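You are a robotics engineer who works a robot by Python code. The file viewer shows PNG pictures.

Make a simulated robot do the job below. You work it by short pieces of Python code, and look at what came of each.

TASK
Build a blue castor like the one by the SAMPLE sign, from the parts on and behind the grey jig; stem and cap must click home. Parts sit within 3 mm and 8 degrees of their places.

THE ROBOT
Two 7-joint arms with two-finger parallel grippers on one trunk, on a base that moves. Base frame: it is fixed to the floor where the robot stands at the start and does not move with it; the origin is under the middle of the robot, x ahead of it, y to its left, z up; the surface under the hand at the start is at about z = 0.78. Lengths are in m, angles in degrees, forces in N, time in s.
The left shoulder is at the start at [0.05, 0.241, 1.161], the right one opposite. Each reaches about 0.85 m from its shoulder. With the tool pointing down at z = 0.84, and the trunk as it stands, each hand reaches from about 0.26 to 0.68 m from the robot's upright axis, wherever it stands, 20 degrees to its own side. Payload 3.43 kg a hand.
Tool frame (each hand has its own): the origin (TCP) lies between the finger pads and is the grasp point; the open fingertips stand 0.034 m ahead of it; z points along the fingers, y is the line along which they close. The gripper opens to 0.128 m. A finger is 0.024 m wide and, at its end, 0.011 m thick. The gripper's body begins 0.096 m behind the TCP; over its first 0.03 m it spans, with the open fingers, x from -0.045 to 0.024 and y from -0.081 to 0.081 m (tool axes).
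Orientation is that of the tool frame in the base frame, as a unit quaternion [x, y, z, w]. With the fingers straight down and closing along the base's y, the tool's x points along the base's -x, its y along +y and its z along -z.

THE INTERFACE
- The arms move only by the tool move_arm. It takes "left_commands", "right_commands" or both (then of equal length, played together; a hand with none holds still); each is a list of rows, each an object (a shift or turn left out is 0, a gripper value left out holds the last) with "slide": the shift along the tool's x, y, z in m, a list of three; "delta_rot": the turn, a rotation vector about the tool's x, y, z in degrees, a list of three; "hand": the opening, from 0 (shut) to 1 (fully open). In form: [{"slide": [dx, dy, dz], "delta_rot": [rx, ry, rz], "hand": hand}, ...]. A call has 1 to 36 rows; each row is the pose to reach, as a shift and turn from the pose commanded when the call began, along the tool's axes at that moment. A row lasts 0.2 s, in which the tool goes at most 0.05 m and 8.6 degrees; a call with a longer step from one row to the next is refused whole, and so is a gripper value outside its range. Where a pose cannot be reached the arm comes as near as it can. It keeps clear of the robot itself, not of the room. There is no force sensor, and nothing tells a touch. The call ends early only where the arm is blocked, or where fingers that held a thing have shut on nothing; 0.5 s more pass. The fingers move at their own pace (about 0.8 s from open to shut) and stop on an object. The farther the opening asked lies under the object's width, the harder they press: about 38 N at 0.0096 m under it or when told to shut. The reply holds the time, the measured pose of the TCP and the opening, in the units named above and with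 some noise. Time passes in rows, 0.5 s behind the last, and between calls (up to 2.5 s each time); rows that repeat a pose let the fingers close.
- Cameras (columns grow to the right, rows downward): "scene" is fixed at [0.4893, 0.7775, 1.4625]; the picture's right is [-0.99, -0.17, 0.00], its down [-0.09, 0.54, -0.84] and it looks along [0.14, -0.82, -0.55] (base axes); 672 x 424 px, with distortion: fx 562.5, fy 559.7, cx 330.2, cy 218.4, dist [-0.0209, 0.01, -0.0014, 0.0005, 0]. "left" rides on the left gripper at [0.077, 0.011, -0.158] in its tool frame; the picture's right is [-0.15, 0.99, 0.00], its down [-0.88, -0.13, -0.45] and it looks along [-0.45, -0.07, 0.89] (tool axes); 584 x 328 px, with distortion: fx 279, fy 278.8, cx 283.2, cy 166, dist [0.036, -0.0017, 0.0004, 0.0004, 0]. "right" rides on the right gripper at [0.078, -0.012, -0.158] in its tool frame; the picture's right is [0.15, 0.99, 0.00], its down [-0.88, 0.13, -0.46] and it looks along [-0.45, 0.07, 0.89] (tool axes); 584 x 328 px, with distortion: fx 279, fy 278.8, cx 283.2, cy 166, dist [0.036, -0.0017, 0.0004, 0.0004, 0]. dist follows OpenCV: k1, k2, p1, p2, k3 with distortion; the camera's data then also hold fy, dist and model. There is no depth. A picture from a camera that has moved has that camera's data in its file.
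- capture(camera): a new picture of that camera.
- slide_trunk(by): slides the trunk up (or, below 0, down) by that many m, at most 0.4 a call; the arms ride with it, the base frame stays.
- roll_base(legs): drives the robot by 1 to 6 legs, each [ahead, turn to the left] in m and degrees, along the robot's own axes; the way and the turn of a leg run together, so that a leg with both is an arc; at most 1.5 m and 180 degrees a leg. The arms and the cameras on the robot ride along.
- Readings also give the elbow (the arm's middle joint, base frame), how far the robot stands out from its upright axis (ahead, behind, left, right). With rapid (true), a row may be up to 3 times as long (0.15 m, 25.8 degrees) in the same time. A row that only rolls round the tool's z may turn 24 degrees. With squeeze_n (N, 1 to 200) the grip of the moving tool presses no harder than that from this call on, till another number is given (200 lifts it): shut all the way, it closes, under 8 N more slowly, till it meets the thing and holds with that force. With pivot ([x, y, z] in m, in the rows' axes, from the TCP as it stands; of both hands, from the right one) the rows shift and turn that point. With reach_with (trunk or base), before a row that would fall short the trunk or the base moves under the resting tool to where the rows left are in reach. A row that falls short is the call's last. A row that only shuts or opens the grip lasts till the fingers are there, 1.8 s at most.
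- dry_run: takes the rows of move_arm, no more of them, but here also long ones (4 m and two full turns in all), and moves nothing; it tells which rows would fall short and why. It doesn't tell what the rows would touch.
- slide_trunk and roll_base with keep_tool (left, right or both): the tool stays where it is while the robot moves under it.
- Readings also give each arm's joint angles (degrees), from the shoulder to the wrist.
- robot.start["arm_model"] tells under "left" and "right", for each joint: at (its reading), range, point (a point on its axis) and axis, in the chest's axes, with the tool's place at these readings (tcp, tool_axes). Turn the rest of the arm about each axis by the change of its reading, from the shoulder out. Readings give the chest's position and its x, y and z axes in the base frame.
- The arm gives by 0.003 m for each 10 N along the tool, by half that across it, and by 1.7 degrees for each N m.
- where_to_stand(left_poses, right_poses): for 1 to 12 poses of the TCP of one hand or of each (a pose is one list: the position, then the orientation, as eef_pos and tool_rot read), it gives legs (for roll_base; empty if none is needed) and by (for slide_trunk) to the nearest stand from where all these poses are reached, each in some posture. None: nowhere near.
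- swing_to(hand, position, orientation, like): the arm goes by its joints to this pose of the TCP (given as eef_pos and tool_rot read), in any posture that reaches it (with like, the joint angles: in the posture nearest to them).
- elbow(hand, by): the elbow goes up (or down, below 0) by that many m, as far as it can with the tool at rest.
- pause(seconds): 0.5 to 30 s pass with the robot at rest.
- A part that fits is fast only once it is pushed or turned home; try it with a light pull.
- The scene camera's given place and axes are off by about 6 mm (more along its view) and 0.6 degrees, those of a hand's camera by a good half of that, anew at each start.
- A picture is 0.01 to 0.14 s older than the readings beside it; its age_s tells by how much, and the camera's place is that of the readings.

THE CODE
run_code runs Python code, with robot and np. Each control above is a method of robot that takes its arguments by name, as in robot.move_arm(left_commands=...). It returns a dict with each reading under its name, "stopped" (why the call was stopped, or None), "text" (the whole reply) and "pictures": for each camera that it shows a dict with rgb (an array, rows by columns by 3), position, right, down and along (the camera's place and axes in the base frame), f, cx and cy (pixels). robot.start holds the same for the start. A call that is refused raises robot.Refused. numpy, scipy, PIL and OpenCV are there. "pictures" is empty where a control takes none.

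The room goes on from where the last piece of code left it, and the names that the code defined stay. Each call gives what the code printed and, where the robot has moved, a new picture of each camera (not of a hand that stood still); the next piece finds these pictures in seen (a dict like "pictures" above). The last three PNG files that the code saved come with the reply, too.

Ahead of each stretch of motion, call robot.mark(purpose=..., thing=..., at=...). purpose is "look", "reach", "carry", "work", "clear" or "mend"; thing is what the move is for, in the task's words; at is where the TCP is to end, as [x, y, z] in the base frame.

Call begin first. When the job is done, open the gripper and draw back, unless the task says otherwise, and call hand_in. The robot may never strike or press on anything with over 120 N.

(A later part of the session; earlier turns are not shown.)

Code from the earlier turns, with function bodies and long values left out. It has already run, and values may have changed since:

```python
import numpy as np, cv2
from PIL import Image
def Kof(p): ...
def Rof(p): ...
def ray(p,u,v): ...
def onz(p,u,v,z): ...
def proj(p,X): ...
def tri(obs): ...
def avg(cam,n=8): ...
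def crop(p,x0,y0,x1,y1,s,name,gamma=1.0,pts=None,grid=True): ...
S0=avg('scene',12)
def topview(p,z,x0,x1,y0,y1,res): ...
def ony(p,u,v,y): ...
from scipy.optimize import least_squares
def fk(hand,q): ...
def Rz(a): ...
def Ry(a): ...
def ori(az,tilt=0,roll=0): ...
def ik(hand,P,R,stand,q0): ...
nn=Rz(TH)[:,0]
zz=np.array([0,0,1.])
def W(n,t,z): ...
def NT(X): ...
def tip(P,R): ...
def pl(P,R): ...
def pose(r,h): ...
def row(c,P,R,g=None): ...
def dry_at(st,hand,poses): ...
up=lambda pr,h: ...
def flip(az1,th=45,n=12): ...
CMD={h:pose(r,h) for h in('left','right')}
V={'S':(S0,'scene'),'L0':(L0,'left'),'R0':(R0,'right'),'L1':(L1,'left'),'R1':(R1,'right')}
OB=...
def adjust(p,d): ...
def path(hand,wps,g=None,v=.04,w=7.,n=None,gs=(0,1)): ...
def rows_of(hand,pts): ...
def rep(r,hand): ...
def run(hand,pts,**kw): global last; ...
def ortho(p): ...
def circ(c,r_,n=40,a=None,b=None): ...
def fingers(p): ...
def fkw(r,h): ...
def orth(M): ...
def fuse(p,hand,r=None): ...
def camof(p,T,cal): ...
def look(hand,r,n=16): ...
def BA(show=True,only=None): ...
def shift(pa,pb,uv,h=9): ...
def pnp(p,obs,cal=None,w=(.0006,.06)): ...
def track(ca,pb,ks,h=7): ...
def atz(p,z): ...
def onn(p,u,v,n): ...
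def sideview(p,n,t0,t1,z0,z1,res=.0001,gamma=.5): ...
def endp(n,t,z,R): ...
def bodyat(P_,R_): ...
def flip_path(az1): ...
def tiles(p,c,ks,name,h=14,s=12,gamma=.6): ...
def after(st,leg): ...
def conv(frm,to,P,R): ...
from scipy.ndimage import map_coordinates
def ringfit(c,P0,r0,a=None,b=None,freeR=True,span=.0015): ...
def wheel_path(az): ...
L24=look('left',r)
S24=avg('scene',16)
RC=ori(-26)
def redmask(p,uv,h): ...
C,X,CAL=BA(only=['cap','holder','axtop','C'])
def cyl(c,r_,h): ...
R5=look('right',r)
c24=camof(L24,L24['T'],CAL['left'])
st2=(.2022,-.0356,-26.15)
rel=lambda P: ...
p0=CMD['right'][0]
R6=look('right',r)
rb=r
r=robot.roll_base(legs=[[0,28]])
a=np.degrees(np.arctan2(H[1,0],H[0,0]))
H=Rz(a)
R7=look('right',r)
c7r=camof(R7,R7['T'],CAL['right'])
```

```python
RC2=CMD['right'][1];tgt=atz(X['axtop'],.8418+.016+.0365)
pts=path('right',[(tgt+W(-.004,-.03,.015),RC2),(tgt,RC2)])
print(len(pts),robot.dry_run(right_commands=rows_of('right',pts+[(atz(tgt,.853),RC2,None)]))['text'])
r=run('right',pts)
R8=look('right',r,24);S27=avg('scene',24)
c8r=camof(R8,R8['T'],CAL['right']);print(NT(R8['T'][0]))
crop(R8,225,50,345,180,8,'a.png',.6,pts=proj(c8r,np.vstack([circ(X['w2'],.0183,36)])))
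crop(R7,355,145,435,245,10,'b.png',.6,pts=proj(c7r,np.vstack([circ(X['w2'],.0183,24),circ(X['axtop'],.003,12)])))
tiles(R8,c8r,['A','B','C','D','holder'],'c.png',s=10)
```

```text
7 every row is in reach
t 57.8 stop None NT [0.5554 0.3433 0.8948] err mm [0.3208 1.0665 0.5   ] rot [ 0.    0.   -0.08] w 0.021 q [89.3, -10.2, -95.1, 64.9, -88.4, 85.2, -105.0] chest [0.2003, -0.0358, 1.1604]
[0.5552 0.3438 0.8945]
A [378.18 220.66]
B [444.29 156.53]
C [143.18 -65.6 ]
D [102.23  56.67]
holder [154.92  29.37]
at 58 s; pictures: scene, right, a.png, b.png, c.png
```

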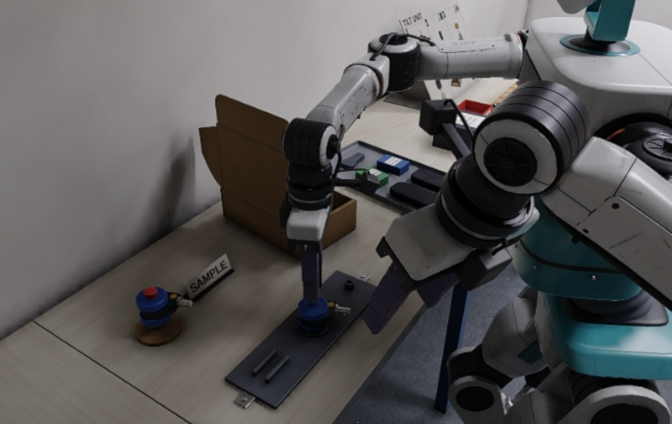

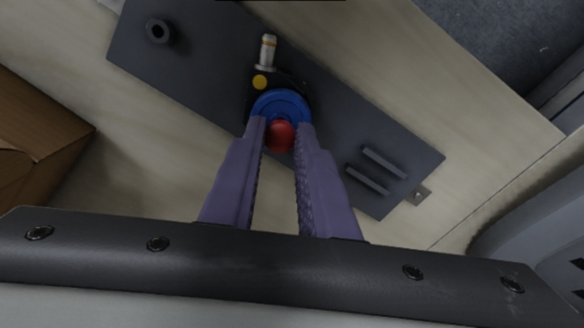

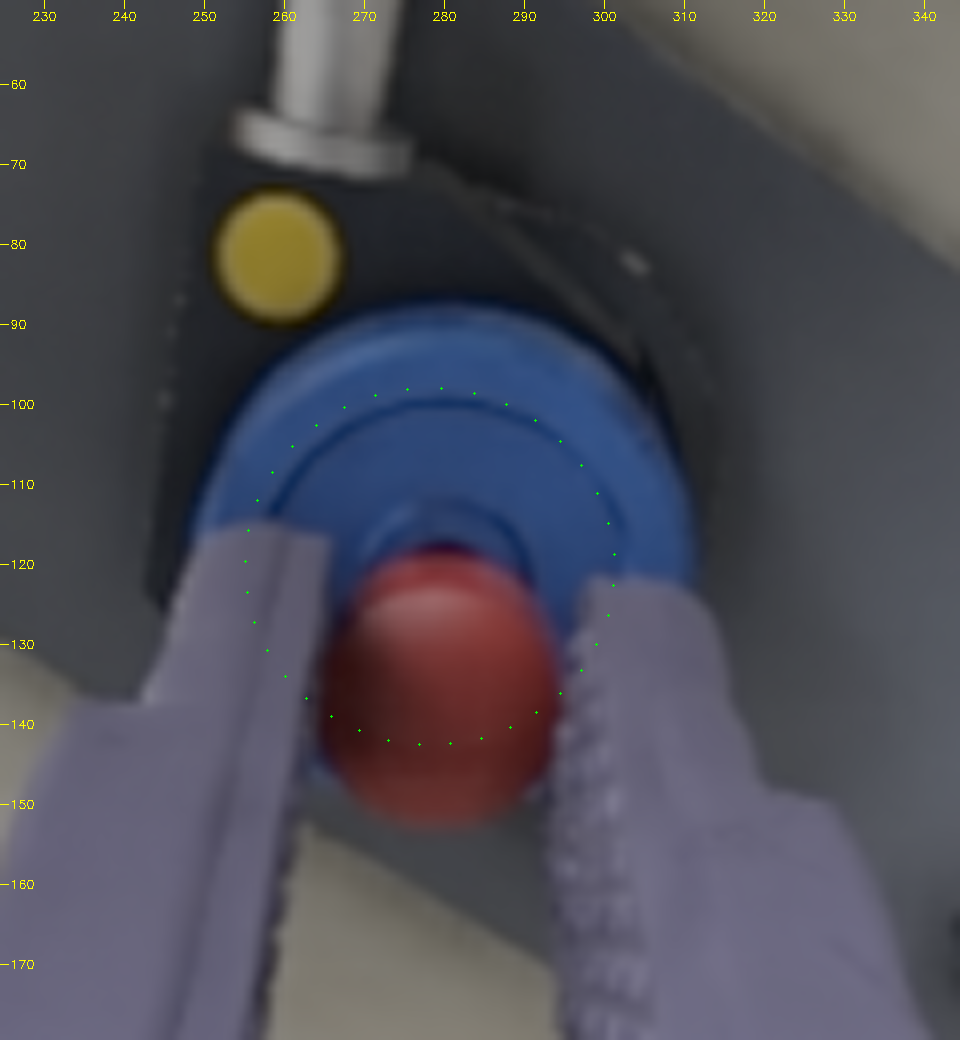

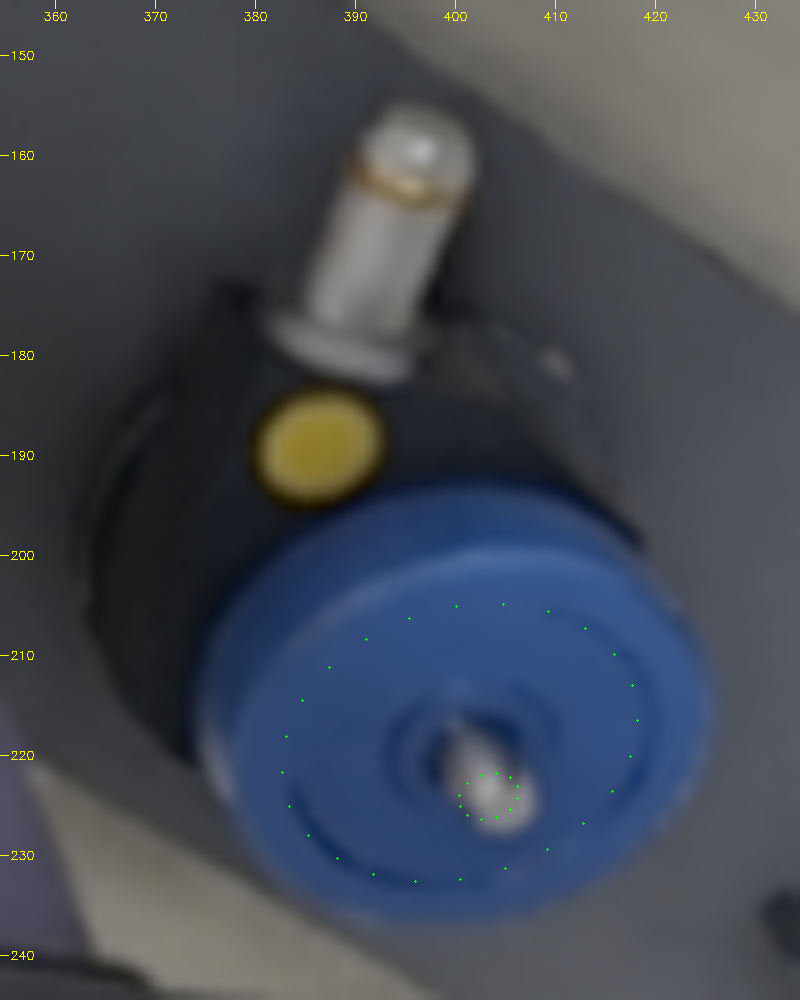

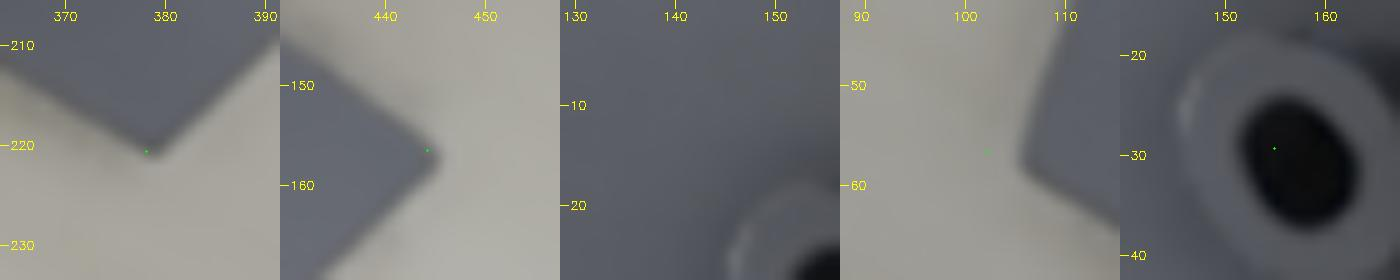

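```python
def arcfit(c,P0,r0,angs,span=.0022,freeR=False):
    G=c['rgbf'].mean(2);P=np.array(P0,float);rr=r0
    for it in range(3):
        ds=np.linspace(-span,span,45);o=[]
        for t in angs:
            e=np.array([np.cos(t),np.sin(t),0])
            g=lambda off:map_coordinates(G,proj(c,P+np.outer(rr+ds+off,e)).T[::-1],order=3,prefilter=False)
            v2=(g(-.0014)+g(.0014))/2-g(0);i=v2.argmax();o.append((ds[i],max(v2[i],0)))
        o=np.array(o);w=np.clip(o[:,1]/np.percentile(o[:,1],50),0,1);A=np.c_[np.cos(angs),np.sin(angs),np.ones(len(angs))*freeR]
        s=least_squares(lambda x:(A@x-o[:,0]*1000)*w,np.zeros(3),loss='soft_l1',f_scale=.2);P[:2]+=s.x[:2]/1000;rr+=s.x[2]*freeR/1000;span=.0012
    return P,rr,np.std(s.fun)
def blob(p,uv,h=10):
    x,y=int(uv[0]),int(uv[1]);a=p['rgbf'][y-h:y+h+1,x-h:x+h+1];d=np.clip((a[...,0]+a[...,1])/2-a[...,2],0,None);d=np.clip(d/d.max()-.25,0,.4)
    Y,X_=np.mgrid[y-h:y+h+1,x-h:x+h+1];return float((d*X_).sum()/d.sum()),float((d*Y).sum()/d.sum())
NEAR=np.radians(np.linspace(105,258,40))
P8,rr,e=arcfit(c8r,X['w2'],.01825,NEAR);print(NT(P8),e,proj(c8r,P8),arcfit(c8r,P8,.01825,NEAR,freeR=True))
P7,rr,e=ringfit(c7r,X['w2'],.01825,freeR=False);print(NT(P7),e,proj(c7r,P7))
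P24,rr,e=ringfit(c24,X['w2'],.01825,freeR=False,span=.002);print(NT(P24),e,proj(c24,P24))
V['R7']=(R7,'right');V['R8']=(R8,'right');V['L24']=(L24,'left');V['R5']=(R5,'right')
OB['R5']=dict(cap=(279.3,136.1,.4))
OB['R7']=dict(C=(311.8,91.3),B=(514.5,230.5),w2=tuple(proj(c7r,P7)[0])+(.4,),d2=blob(R7,(386,189))+(.25,),axtop=(404.5,224.7,.6))
OB['R8']=dict(A=(379,221.7),B=(446.3,157.3),D=(104.8,58.3),holder=(157.4,31,.3),w2=tuple(proj(c8r,P8)[0])+(.25,),d2=blob(R8,(259,81),12)+(.25,))
OB['L24']=dict(w2=tuple(proj(c24,P24)[0])+(.3,),d2=blob(L24,(314,104),8)+(.25,),sdot=blob(L24,(146,116),7)+(.3,));OB['L24'].update(track(C['L12'],L24,['B','D','holder']))
OB['S']['d2']=blob(S27,(330,304),7)+(.4,)
C,X,CAL=BA(only=['A','B','C','D','holder','w2','d2','axtop','cap','sdot','scap'])
c8r=C['R8'];T5=C['R5']['tool'];T8=c8r['tool']
cT=T5[1].T@(onz(C['R5'],279.3,136.1,X['cap'][2])-T5[0]);cax=T5[1].T@-zz;print('cap in tool',cT,cax)
cw=T8[0]+T8[1]@cT;print('cap',NT(cw),'axis',NT(T8[1]@cax),'to w2',NT(X['w2']-cw),'to ax',NT(X['axtop']-cw))
crop(R8,245,85,315,160,14,'a.png',.6,pts=proj(c8r,np.vstack([circ(X['w2'],.01825,36),circ(cw-zz*.005,.0107,24),circ(cw+zz*.0045,.0105,24)])))
c8r['w']=.021;fp=T8[0]+np.array([[x,.0105+y,z] for x in(-.0115,.0115) for y in(0,.011) for z in(.034,.024,.014)])@T8[1].T
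crop(S27,285,270,345,330,16,'c.png',.5,pts=proj(C['S'],fp))
```

```text
[0.5554 0.3443 0.8335] 0.14216382434054492 [[280.1549 122.8695]] (array([0.6458, 0.0987, 0.8335]), np.float64(0.018059658315320505), np.float64(0.14186645709298953))
[0.5547 0.3439 0.8335] 0.08905326665311737 [[401.7392 219.5949]]
[0.5552 0.3428 0.8335] 0.16759814864003392 [[295.7965 114.7016]]
scene [-5.9389 -1.9604 -0.8347] [-0.0243 -0.1449 -0.1933]
left [-2.8578  0.4096 -3.3927] [-0.2131 -0.1759 -0.1065]
right [2.0589 4.6041 8.504 ] [-0.0408  0.1611  0.0446]
fing [-1.2261  0.961  -0.6013] [ 0.4 -0.4 -0.  -1.   0.  -0.5  0.1 -0.2  0.6  0.5  0.4  1.3  0.4 -0.4
 -0.3 -0.3  0.4  0.2  0.5 -0.1]
S [-0.  0. -0. -0.  0. -0.] 
L0 [ 0.2  0.5 -0.1  0.3 -0.1  0.3] [0.1914 0.2364 1.1037]
R0 [ 0.   0.  -0.1  0.  -0.  -0. ] [0.441  0.0076 1.1191]
L1 [ 0.2  0.   0.3 -0.1 -0.3  0.2] [0.3486 0.2393 1.1046]
R1 [ 0.3  0.6  0.6  0.4 -0.3  0.1] [ 0.5542 -0.0307  1.1193]
L2 [ 0.3 -1.   0.2 -0.4  0.  -0.1] [0.5522 0.2245 0.8921]
L3 [ 1.8 -0.5  1.   0.  -0.1 -0.4] [0.5551 0.2273 0.8404]
L4 [-0.4 -0.2  0.2 -0.1  0.  -0.1] [0.5555 0.2282 0.8416]
L5 [-0.9  1.3 -0.8  0.3  0.1  0.3] [0.5545 0.4756 0.9083]
L10 [ 0.4  0.5 -0.2  0.1 -0.1  0.1] [0.5356 0.4559 0.8321]
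L12 [-1.   3.1 -0.8  0.5  0.3  0.2] [0.5344 0.3267 0.8847]
L16 [ 0.1 -0.   0.2 -0.  -0.2 -0. ] [0.7019 0.4182 0.9858]
L17 [ 0.3 -0.2  0.2 -0.1 -0.1 -0.1] [0.7024 0.4173 0.9853]
L18 [-0.4  0.3 -0.   0.   0.   0. ] [0.8889 0.4722 0.8555]
R2 [-0.4  0.9 -0.   0.5  0.2  0.3] [ 0.5986 -0.1414  1.1192]
R3 [ 0.4  0.1  0.1  0.1 -0.2 -0.2] [ 0.5987 -0.141   1.1188]
R4 [-1.4 -0.7 -0.3 -0.1  0.1  0. ] [ 0.6733 -0.0271  0.852 ]
R5 [ 0.3 -0.4  0.2 -0.  -0.   0. ] [ 0.6726 -0.0265  0.8183]
R7 [ 1.4 -0.9 -0.6 -0.6 -0.2 -0.2] [0.5301 0.1721 0.92  ]
R8 [-1.3 -2.8 -0.  -0.4  0.2 -0.2] [0.5552 0.3424 0.8945]
L24 [-0.  -0.3 -0.  -0.2 -0.1  0. ] [0.5222 0.3979 1.0904]
A [0.6041 0.5125 0.7873] {'S': (-0.4, -0.5), 'R1': (-0.4, 0.4), 'L5': (0.0, -0.3), 'L12': (0.0, 0.3), 'R8': (0.4, -0.1)}
B [0.5055 0.5121 0.7873] {'S': (-0.9, 0.4), 'R1': (0.0, -0.1), 'L5': (-0.1, -0.4), 'L10': (0.1, 0.0), 'L12': (-0.2, 0.1), 'R7': (-0.3, 0.1), 'R8': (-0.4, 0.2), 'L24': (0.7, -0.3)}
C [0.506  0.1936 0.7873] {'S': (-0.1, -0.3), 'L0': (0.4, 0.0), 'R0': (0.2, -0.2), 'L1': (-0.4, 0.0), 'R1': (0.2, 0.4), 'L2': (-0.1, -0.1), 'L3': (-0.0, -0.2), 'L4': (-0.1, -0.2), 'R2': (-0.1, 0.1), 'R3': (0.0, 0.2), 'R7': (-0.3, 0.6)}
D [0.6043 0.194  0.7873] {'S': (-0.0, -0.2), 'R0': (-0.5, 0.5), 'L1': (0.3, 0.5), 'L5': (0.0, -0.1), 'L12': (-0.2, 0.3), 'R2': (0.1, 0.0), 'R3': (0.2, 0.1), 'R8': (-0.1, -0.1), 'L24': (0.0, -0.0)}
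axtop [0.555  0.3425 0.8419] {'S': (0.3, 0.3), 'L1': (-0.1, 0.0), 'R1': (0.5, 0.4), 'L2': (0.2, 0.1), 'L3': (0.2, 0.0), 'L4': (0.2, -0.1), 'L5': (-0.0, -0.4), 'L10': (-0.5, -0.9), 'R7': (0.1, -0.6)}
cap [ 0.6731 -0.0267  0.7867] {'S': (-0.2, 0.1), 'R0': (0.1, -0.0), 'R1': (-0.1, -0.0), 'L2': (0.0, 0.2), 'R2': (0.1, -0.1), 'R3': (0.0, -0.0), 'R4': (-0.1, -0.1), 'R5': (-0.1, 0.1)}
sdot [0.7564 0.4609 0.8418] {'S': (0.2, 0.2), 'L16': (-0.1, 0.1), 'L17': (-0.0, 0.0), 'L24': (-0.1, -0.1)}
scap [0.773  0.4904 0.8668] {'S': (-0.1, -0.0), 'L16': (0.0, 0.1), 'L17': (-0.0, -0.0)}
holder [0.555  0.2281 0.8037] {'S': (0.2, 0.1), 'L5': (-0.0, 0.1), 'L12': (-0.1, -0.0), 'R2': (0.0, -0.1), 'R3': (-0.1, 0.1), 'R8': (-0.0, -0.1), 'L24': (-0.1, 0.0)}
d2 [0.5398 0.3125 0.8209] {'S': (-0.4, -0.2), 'R7': (0.0, -0.0), 'R8': (-0.1, -0.1), 'L24': (-0.1, 0.1)}
w2 [0.5552 0.3426 0.8344] {'R7': (-0.0, 0.0), 'R8': (-0.0, 0.0), 'L24': (0.0, 0.0)}
cap in tool [-0.0004 -0.0002  0.0315] [ 0.0009 -0.0007  1.    ]
cap [0.5556 0.3424 0.8629] axis [-0.0016 -0.0015 -1.    ] to w2 [-0.0004  0.0002 -0.0285] to ax [-0.0005  0.0001 -0.021 ]
at 58 s; pictures: a.png, c.png
```

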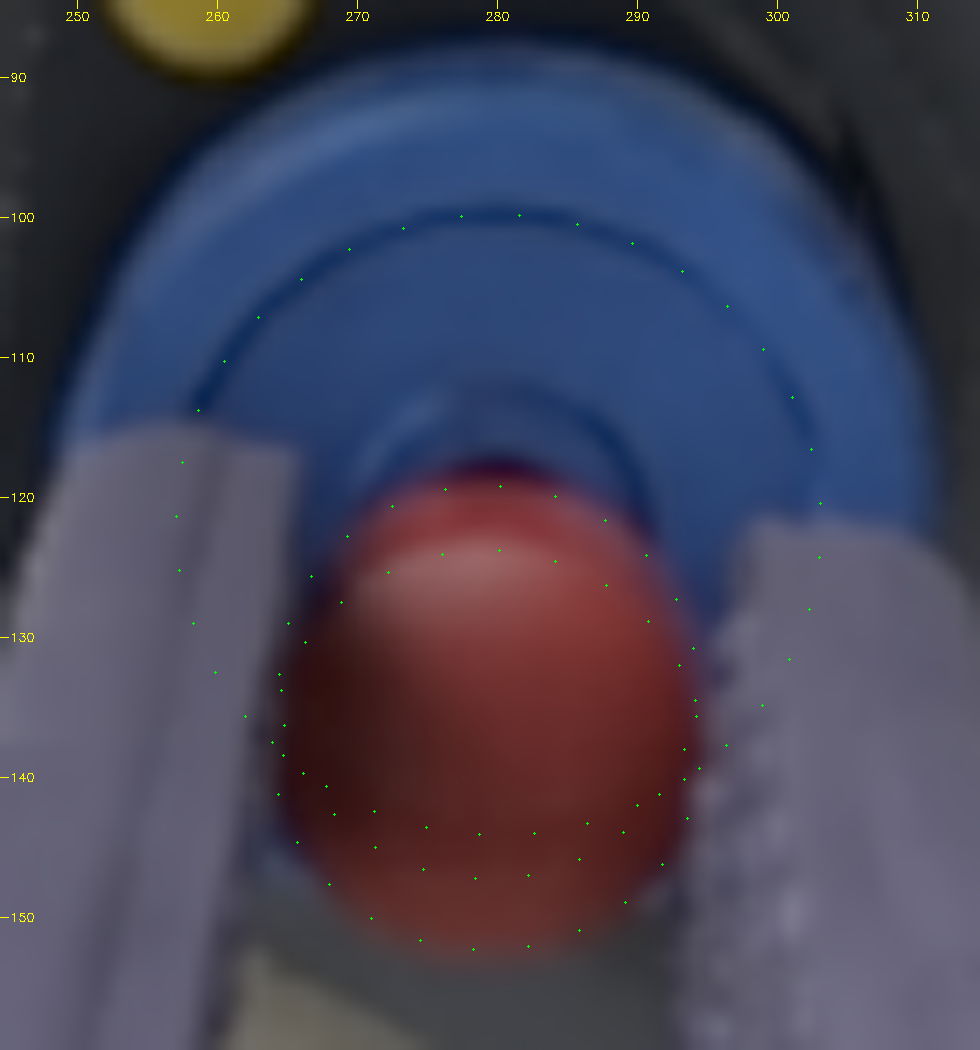

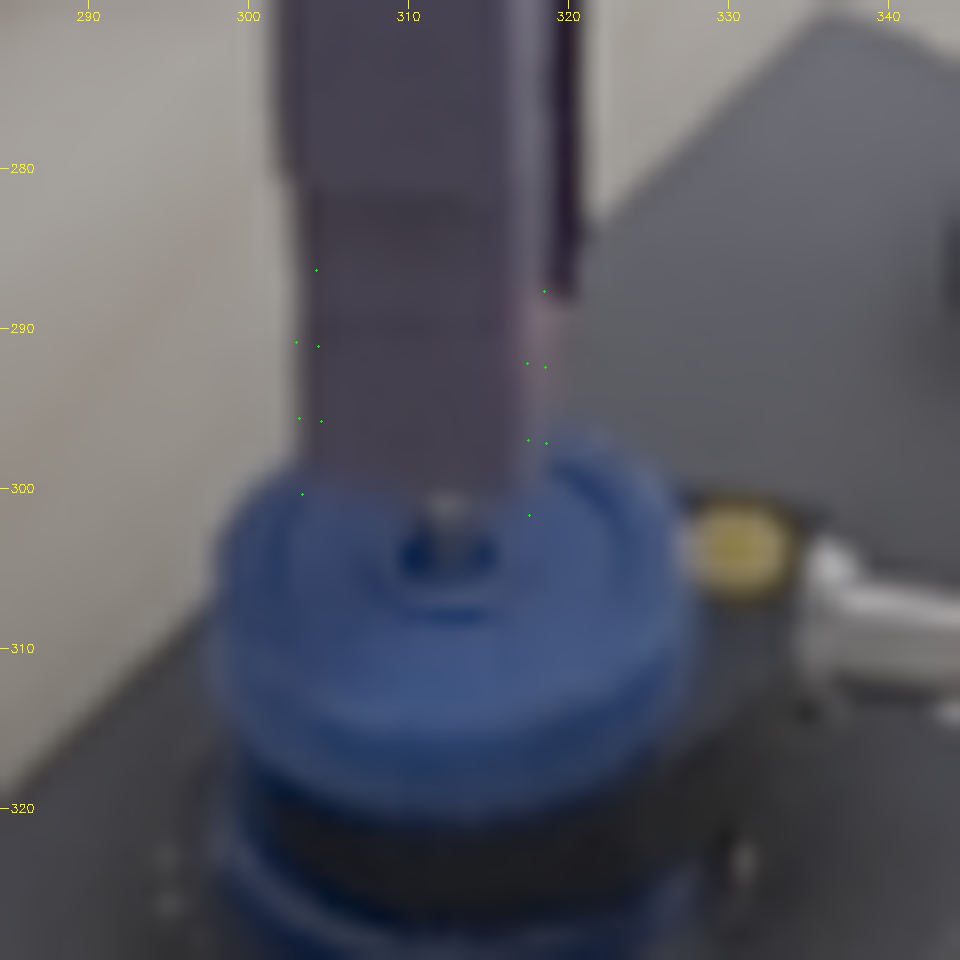

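```python
p1=CMD['right'][0]+W(-.0004,.00015,0)
r=run('right',[(atz(p1,z),RC2,None) for z in(.888,.882,.878,.8745)])
def capstate(r):
    p=look('right',r,24);ob=track(C['R8'],p,['A','B','D','holder']);c=pnp(p,ob,w=(.001,.08));T=c['tool'];cw=T[0]+T[1]@cT
    P_,rr,e=arcfit(c,X['w2'],.01825,np.radians(np.linspace(135,228,30)))
    print('cap centre',NT(cw),'axis',NT(T[1]@cax),'ring',NT(P_),'dot',NT(onz(c,*blob(p,proj(c,X['d2'])[0],12),X['d2'][2])))
    for q in(R8,p):
        d=(q['rgbf'][...,0]-q['rgbf'][...,1])[:,277:282].mean(1);print(d[115:123].round(),d[149:157].round())
    return p,c
R9,c9r=capstate(r);S28=avg('scene',24)
crop(R9,225,50,345,180,8,'a.png',.6);crop(S28,285,275,345,335,16,'c.png',.5)
```

```text
t 58.8 stop None NT [0.5552 0.3418 0.8733] err mm [ 0.495  -0.5931 -1.2   ] rot [ 0.    0.   -0.08] w 0.021 q [87.4, -10.5, -96.6, 64.4, -89.7, 83.4, -105.2] chest [0.2004, -0.0357, 1.1604]
pnp [0.5548 0.3423 0.8741] cmd-act [-0.14    0.0769  0.4471] res [-0.2  0.1  0.1 -0.  -0.1 -0.1  0.1 -0. ]
cap centre [0.5553 0.3423 0.8425] axis [-0.0001 -0.0014 -1.    ] ring [0.5552 0.3425 0.8344] dot [0.5398 0.3126 0.8209]
[-11.  -9.  -2.  11.  30.  48.  59.  63.] [37. 37. 35. 28. 16.  5.  0. -1.]
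[-9. -8. -4.  6. 22. 39. 49. 53.] [32. 33. 32. 28. 19.  8.  0. -4.]
at 59 s; pictures: scene, right, a.png, c.png
```

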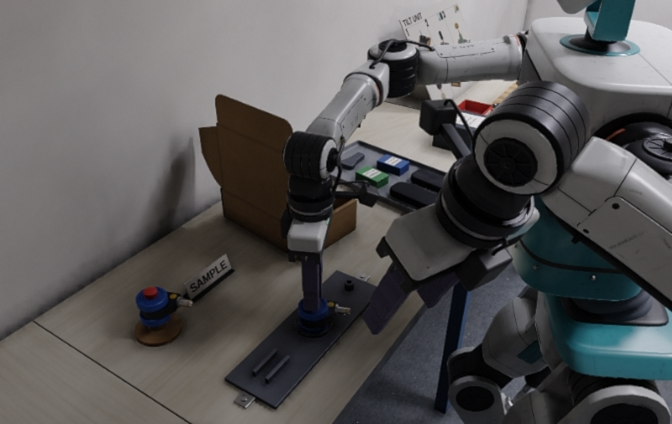

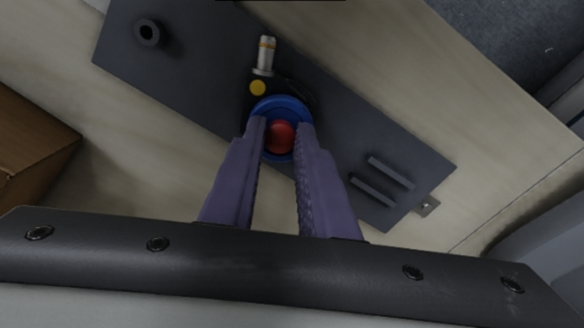

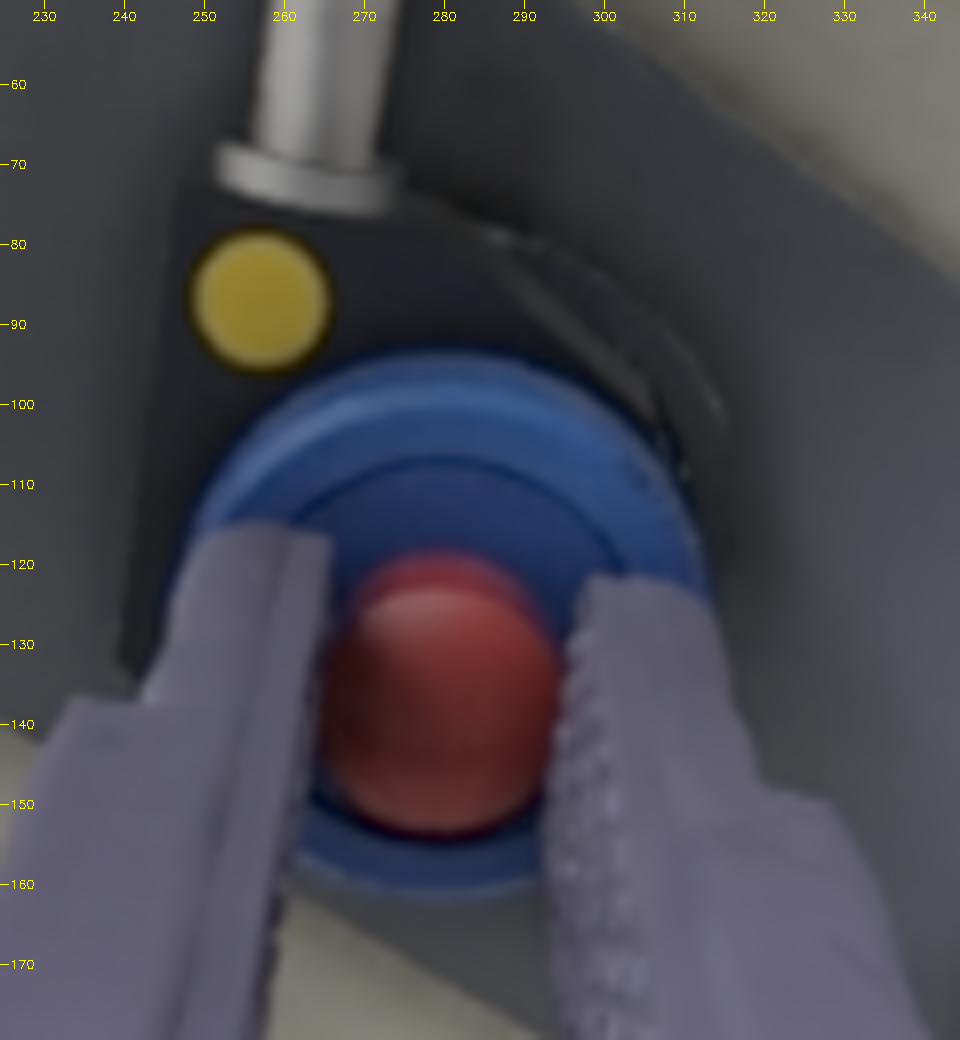

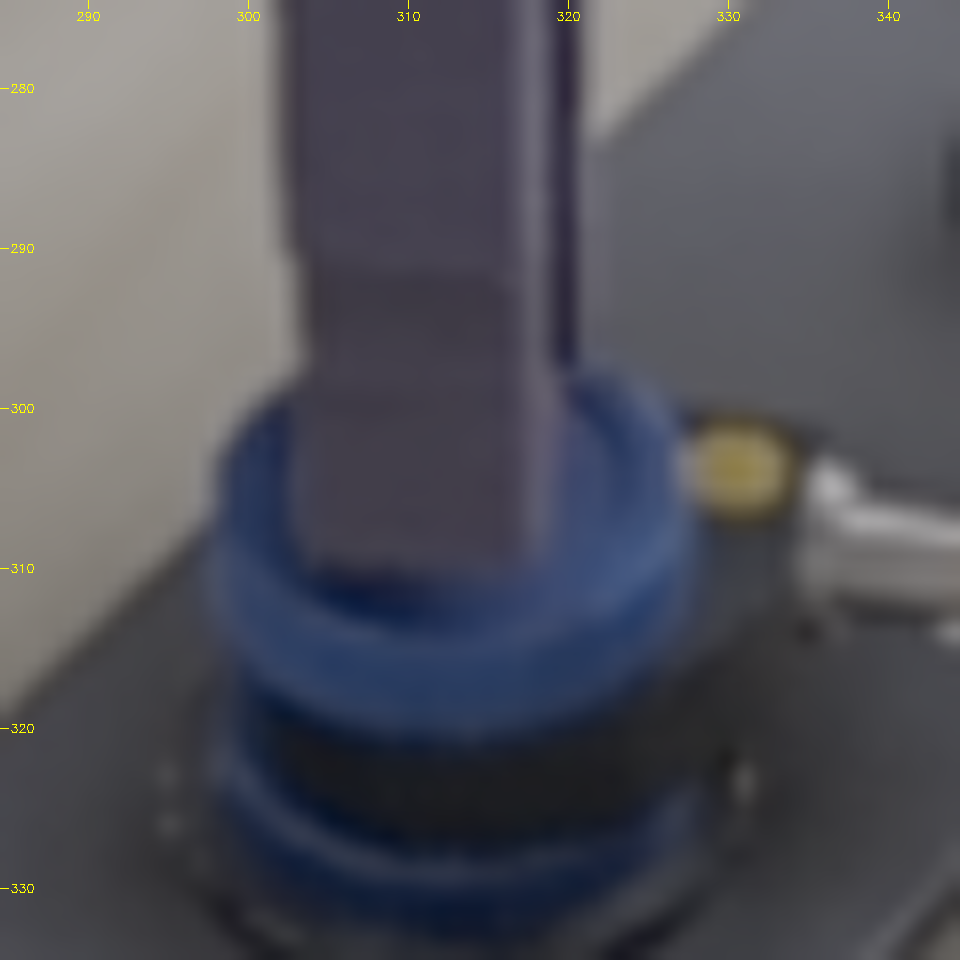

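```python
p1=CMD['right'][0]+W(-.0002,.0001,0)
robot.mark(purpose='work',thing='cap',at=atz(p1,.8715).tolist())
r=run('right',[(atz(p1,z),RC2,None) for z in(.8715,.868,.865,.862,.8595)])
R10,c10r=capstate(r);S29=avg('scene',24)
crop(R10,225,50,345,180,8,'a.png',.6);crop(S29,285,275,345,335,16,'c.png',.5)
```

```text
t 60.0 stop None NT [0.5536 0.343  0.8719] err mm [-0.8918  0.4783 12.4   ] rot [ 0.35 -0.22  0.04] w 0.0206 q [87.1, -10.7, -96.7, 63.9, -90.0, 83.1, -105.3] chest [0.1994, -0.0374, 1.1599]
pnp [0.5547 0.3425 0.8724] cmd-act [ -0.1834   0.0229 -12.8895] res [-0.2  0.   0.   0.  -0.1 -0.1  0.   0.1]
cap centre [0.5552 0.3426 0.8409] axis [ 0.0032  0.0035 -1.    ] ring [0.5554 0.3427 0.8344] dot [0.54   0.3128 0.8209]
[-11.  -9.  -2.  11.  30.  48.  59.  63.] [37. 37. 35. 28. 16.  5.  0. -1.]
[-9. -8. -5.  5. 22. 39. 50. 55.] [33. 34. 33. 29. 19.  8.  1. -4.]
at 60 s; pictures: scene, a.png, c.png
```

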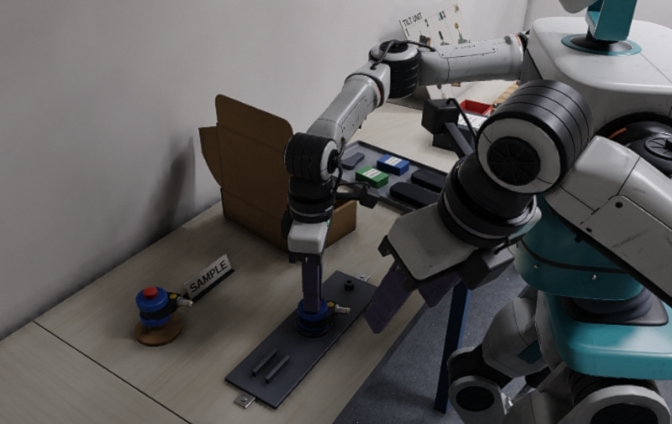

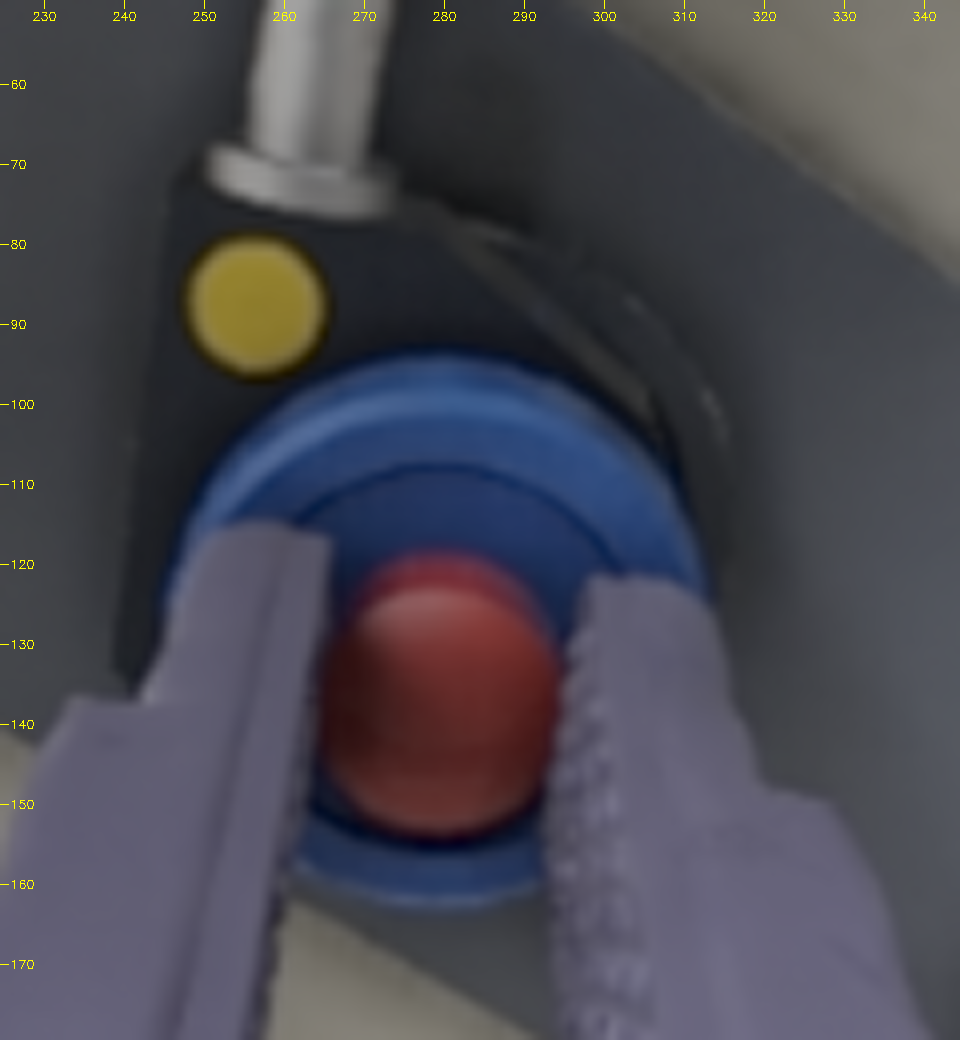

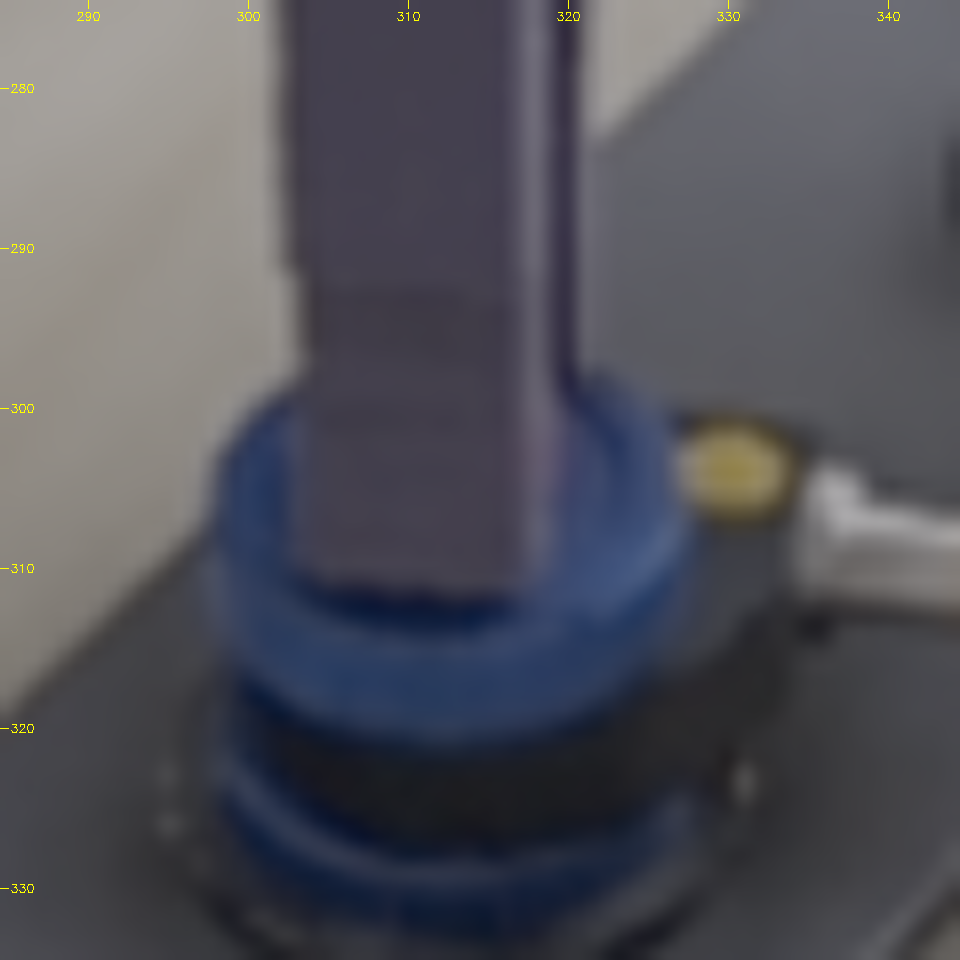

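```python
robot.mark(purpose='work',thing='cap',at=atz(p1,.876).tolist())
r=run('right',[(atz(p1,z),RC2,None) for z in(.865,.871,.874,.876)])
R11,c11r=capstate(r);S30=avg('scene',24)
print('dot px',blob(R10,(256,87),12),blob(R11,(256,87),12),'scene dot',blob(S29,(330,304),7),blob(S30,(330,303),7),'lower wheel',shift(S29,S30,(312,329),3),'stem',shift(S29,S30,(343,309),5))
crop(R11,225,50,345,180,8,'a.png',.6);crop(S29,285,280,355,345,12,'b.png',.5);crop(S30,285,280,355,345,12,'c.png',.5)
```

```text
t 61.2 stop None NT [0.5543 0.3424 0.8753] err mm [-0.21   -0.1007 -0.7   ] rot [0.   0.   0.04] w 0.0208 q [87.6, -10.4, -96.5, 64.6, -89.6, 83.5, -105.0] chest [0.2015, -0.0366, 1.1594]
pnp [0.5543 0.3425 0.8757] cmd-act [0.1858 0.0275 0.3256] res [-0.1  0.1  0.   0.   0.   0.  -0.  -0.1]
cap centre [0.5548 0.3425 0.8441] axis [-0.0004 -0.0005 -1.    ] ring [0.5556 0.3431 0.8344] dot [0.5402 0.3127 0.8209]
[-11.  -9.  -2.  11.  30.  48.  59.  63.] [37. 37. 35. 28. 16.  5.  0. -1.]
[-9. -9. -5.  4. 20. 38. 49. 55.] [32. 33. 32. 28. 20.  9.  1. -3.]
dot px (256.4382778070418, 87.54393491642385) (256.41103348687426, 87.54999633107799) scene dot (330.6375902992776, 303.86834365325075) (331.1378924602879, 302.4767480263789) lower wheel (np.float64(314.25155983993545), np.float64(327.4237769819127)) stem (np.float64(345.1038013309784), np.float64(307.77920059589303))
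at 61 s; pictures: scene, right, a.png, b.png, c.png
```

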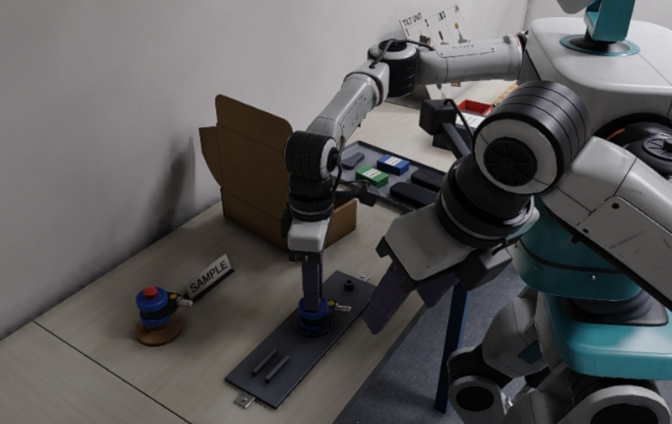

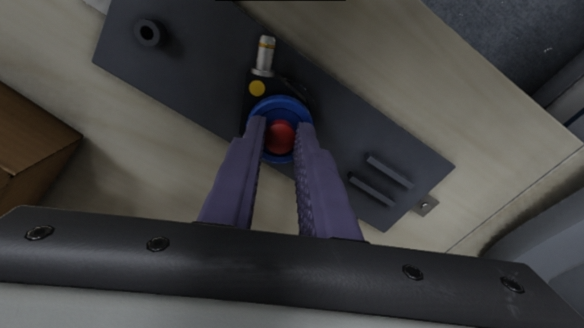

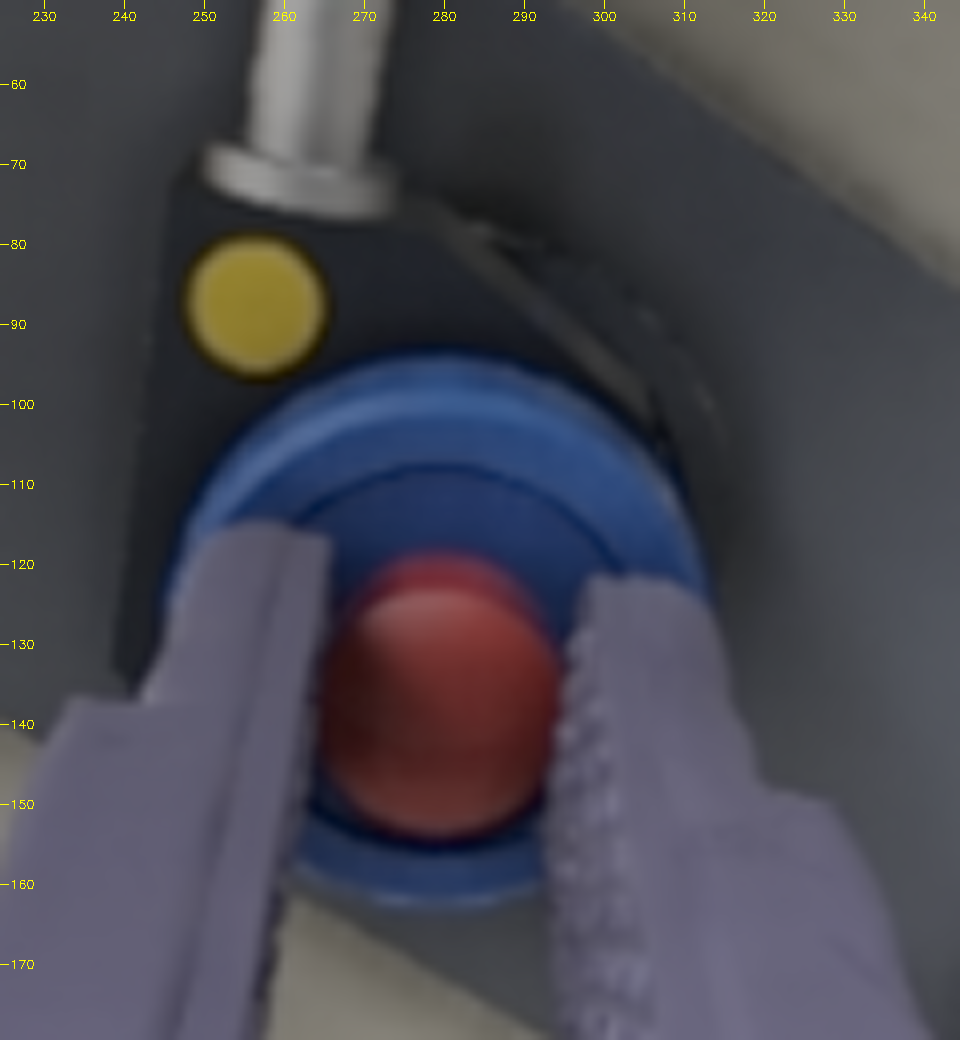

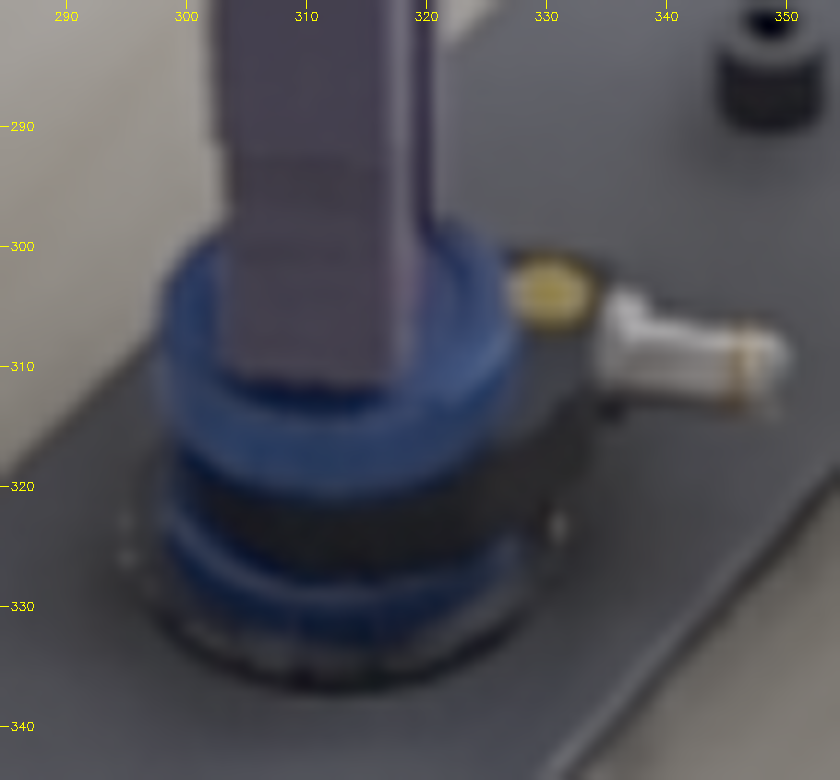

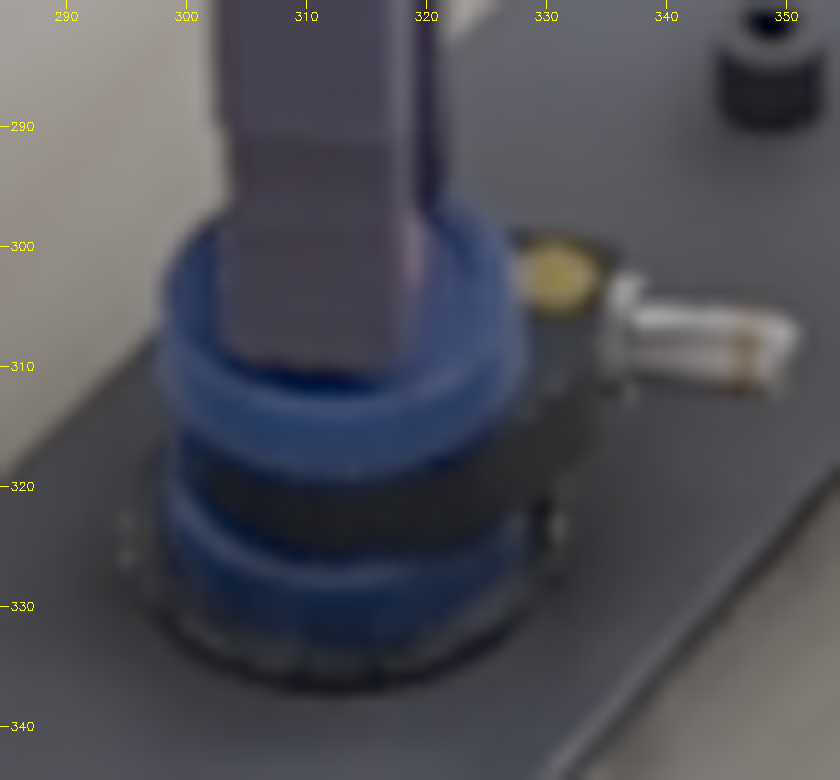

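```python
p1=CMD['right'][0]+nn*.0003
robot.mark(purpose='carry',thing='castor',at=atz(p1,.8723).tolist())
r=run('right',[(atz(p1,.874),RC2,None),(atz(p1,.8722),RC2,None)])
rest=W(.52,.29,1.02)
robot.mark(purpose='clear',thing='castor',at=rest.tolist())
p0=CMD['right'][0];pts=[(p0,RC2,.42)]+path('right',[(p0+zz*.04,RC2),(rest,RC2)])
print(robot.dry_run(right_commands=rows_of('right',pts))['text'])
r=run('right',pts)
R12=look('right',r,24);S31=avg('scene',24)
c12r=camof(R12,R12['T'],CAL['right']);u,v=proj(c12r,X['w2'])[0].astype(int)
crop(R12,u-50,v-60,u+50,v+40,9,'a.png',.6)
crop(S31,128,275,203,350,9,'/tmp/1.png',.55);crop(S31,285,275,360,350,9,'/tmp/2.png',.55)
Image.fromarray(np.hstack([np.array(Image.open('/tmp/%d.png'%i)) for i in(1,2)])).save('b.png')
Image.fromarray(np.vstack([S0['rgb'],S31['rgb']])).save('c.png')
```

```text
t 61.9 stop None NT [0.5552 0.3438 0.8733] err mm [0.4247 1.2765 1.1   ] rot [ 0.    0.   -0.08] w 0.0208 q [87.3, -10.6, -96.7, 64.0, -89.7, 83.3, -105.4] chest [0.2014, -0.0366, 1.1595]
every row is in reach
t 64.3 stop None NT [0.5199 0.2893 1.0212] err mm [-0.1058 -0.7332  1.2   ] rot [ 0.3  -0.11 -0.08] w 0.0537 q [101.4, -1.6, -85.1, 83.5, -79.3, 95.6, -94.0] chest [0.2013, -0.0368, 1.1595]
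at 64 s; pictures: scene, right, 2.png, b.png, c.png
```

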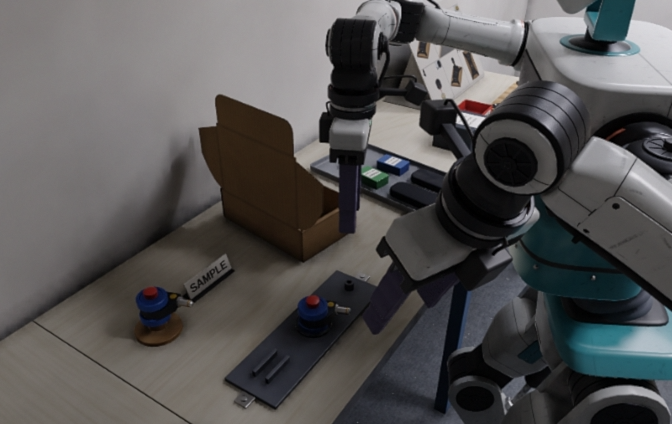

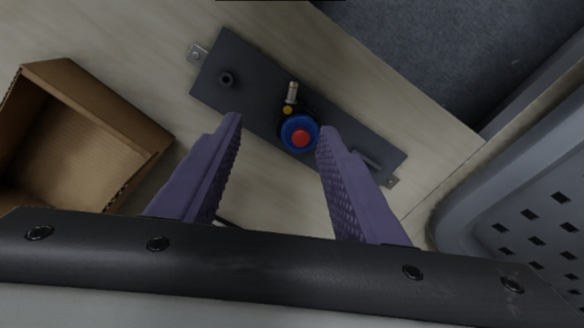

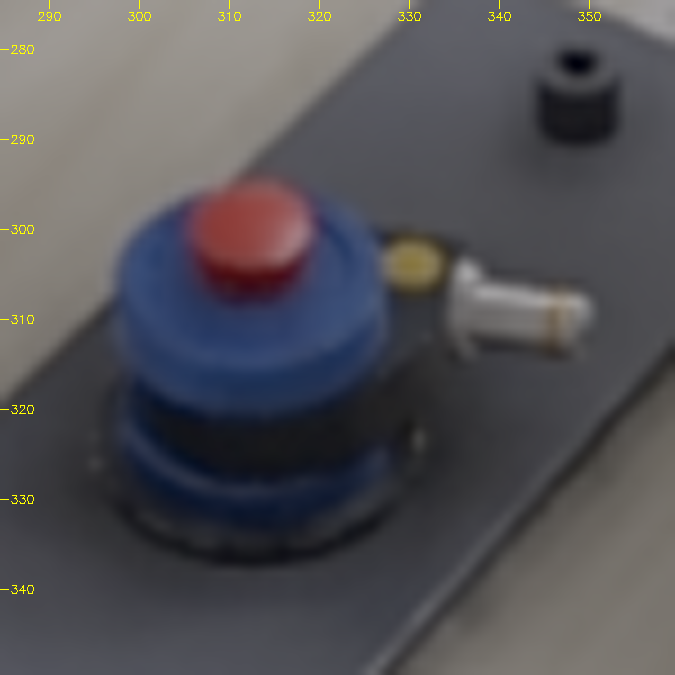

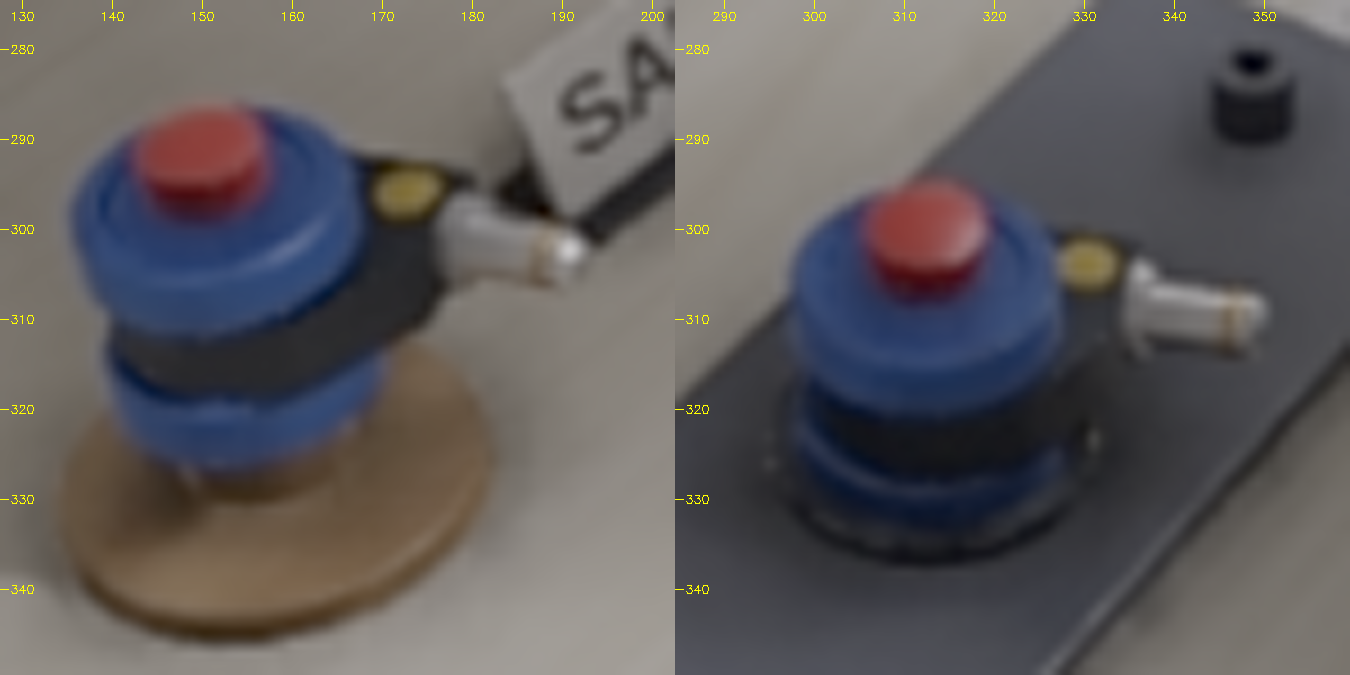

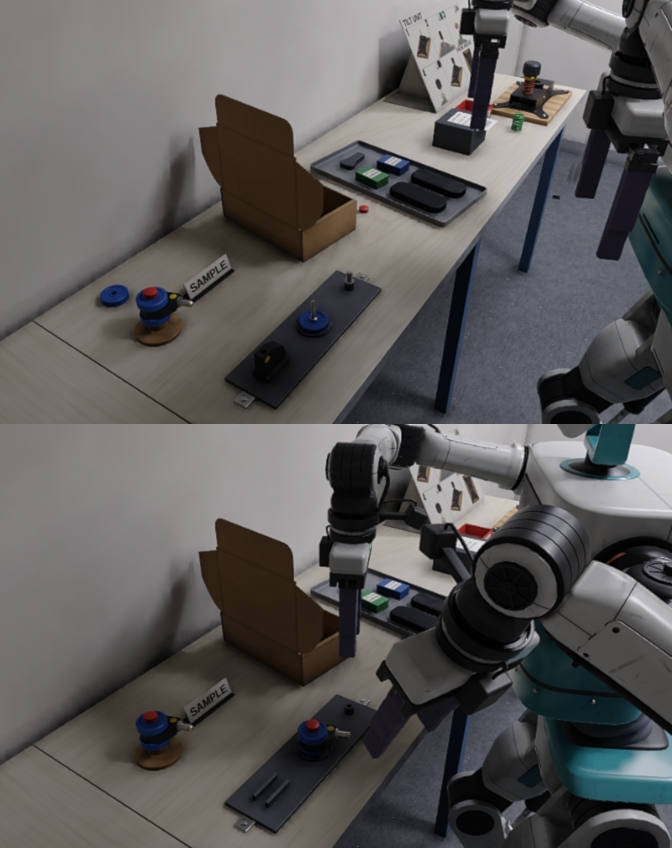

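Request:
hand_in()

```text
Handed in.
```

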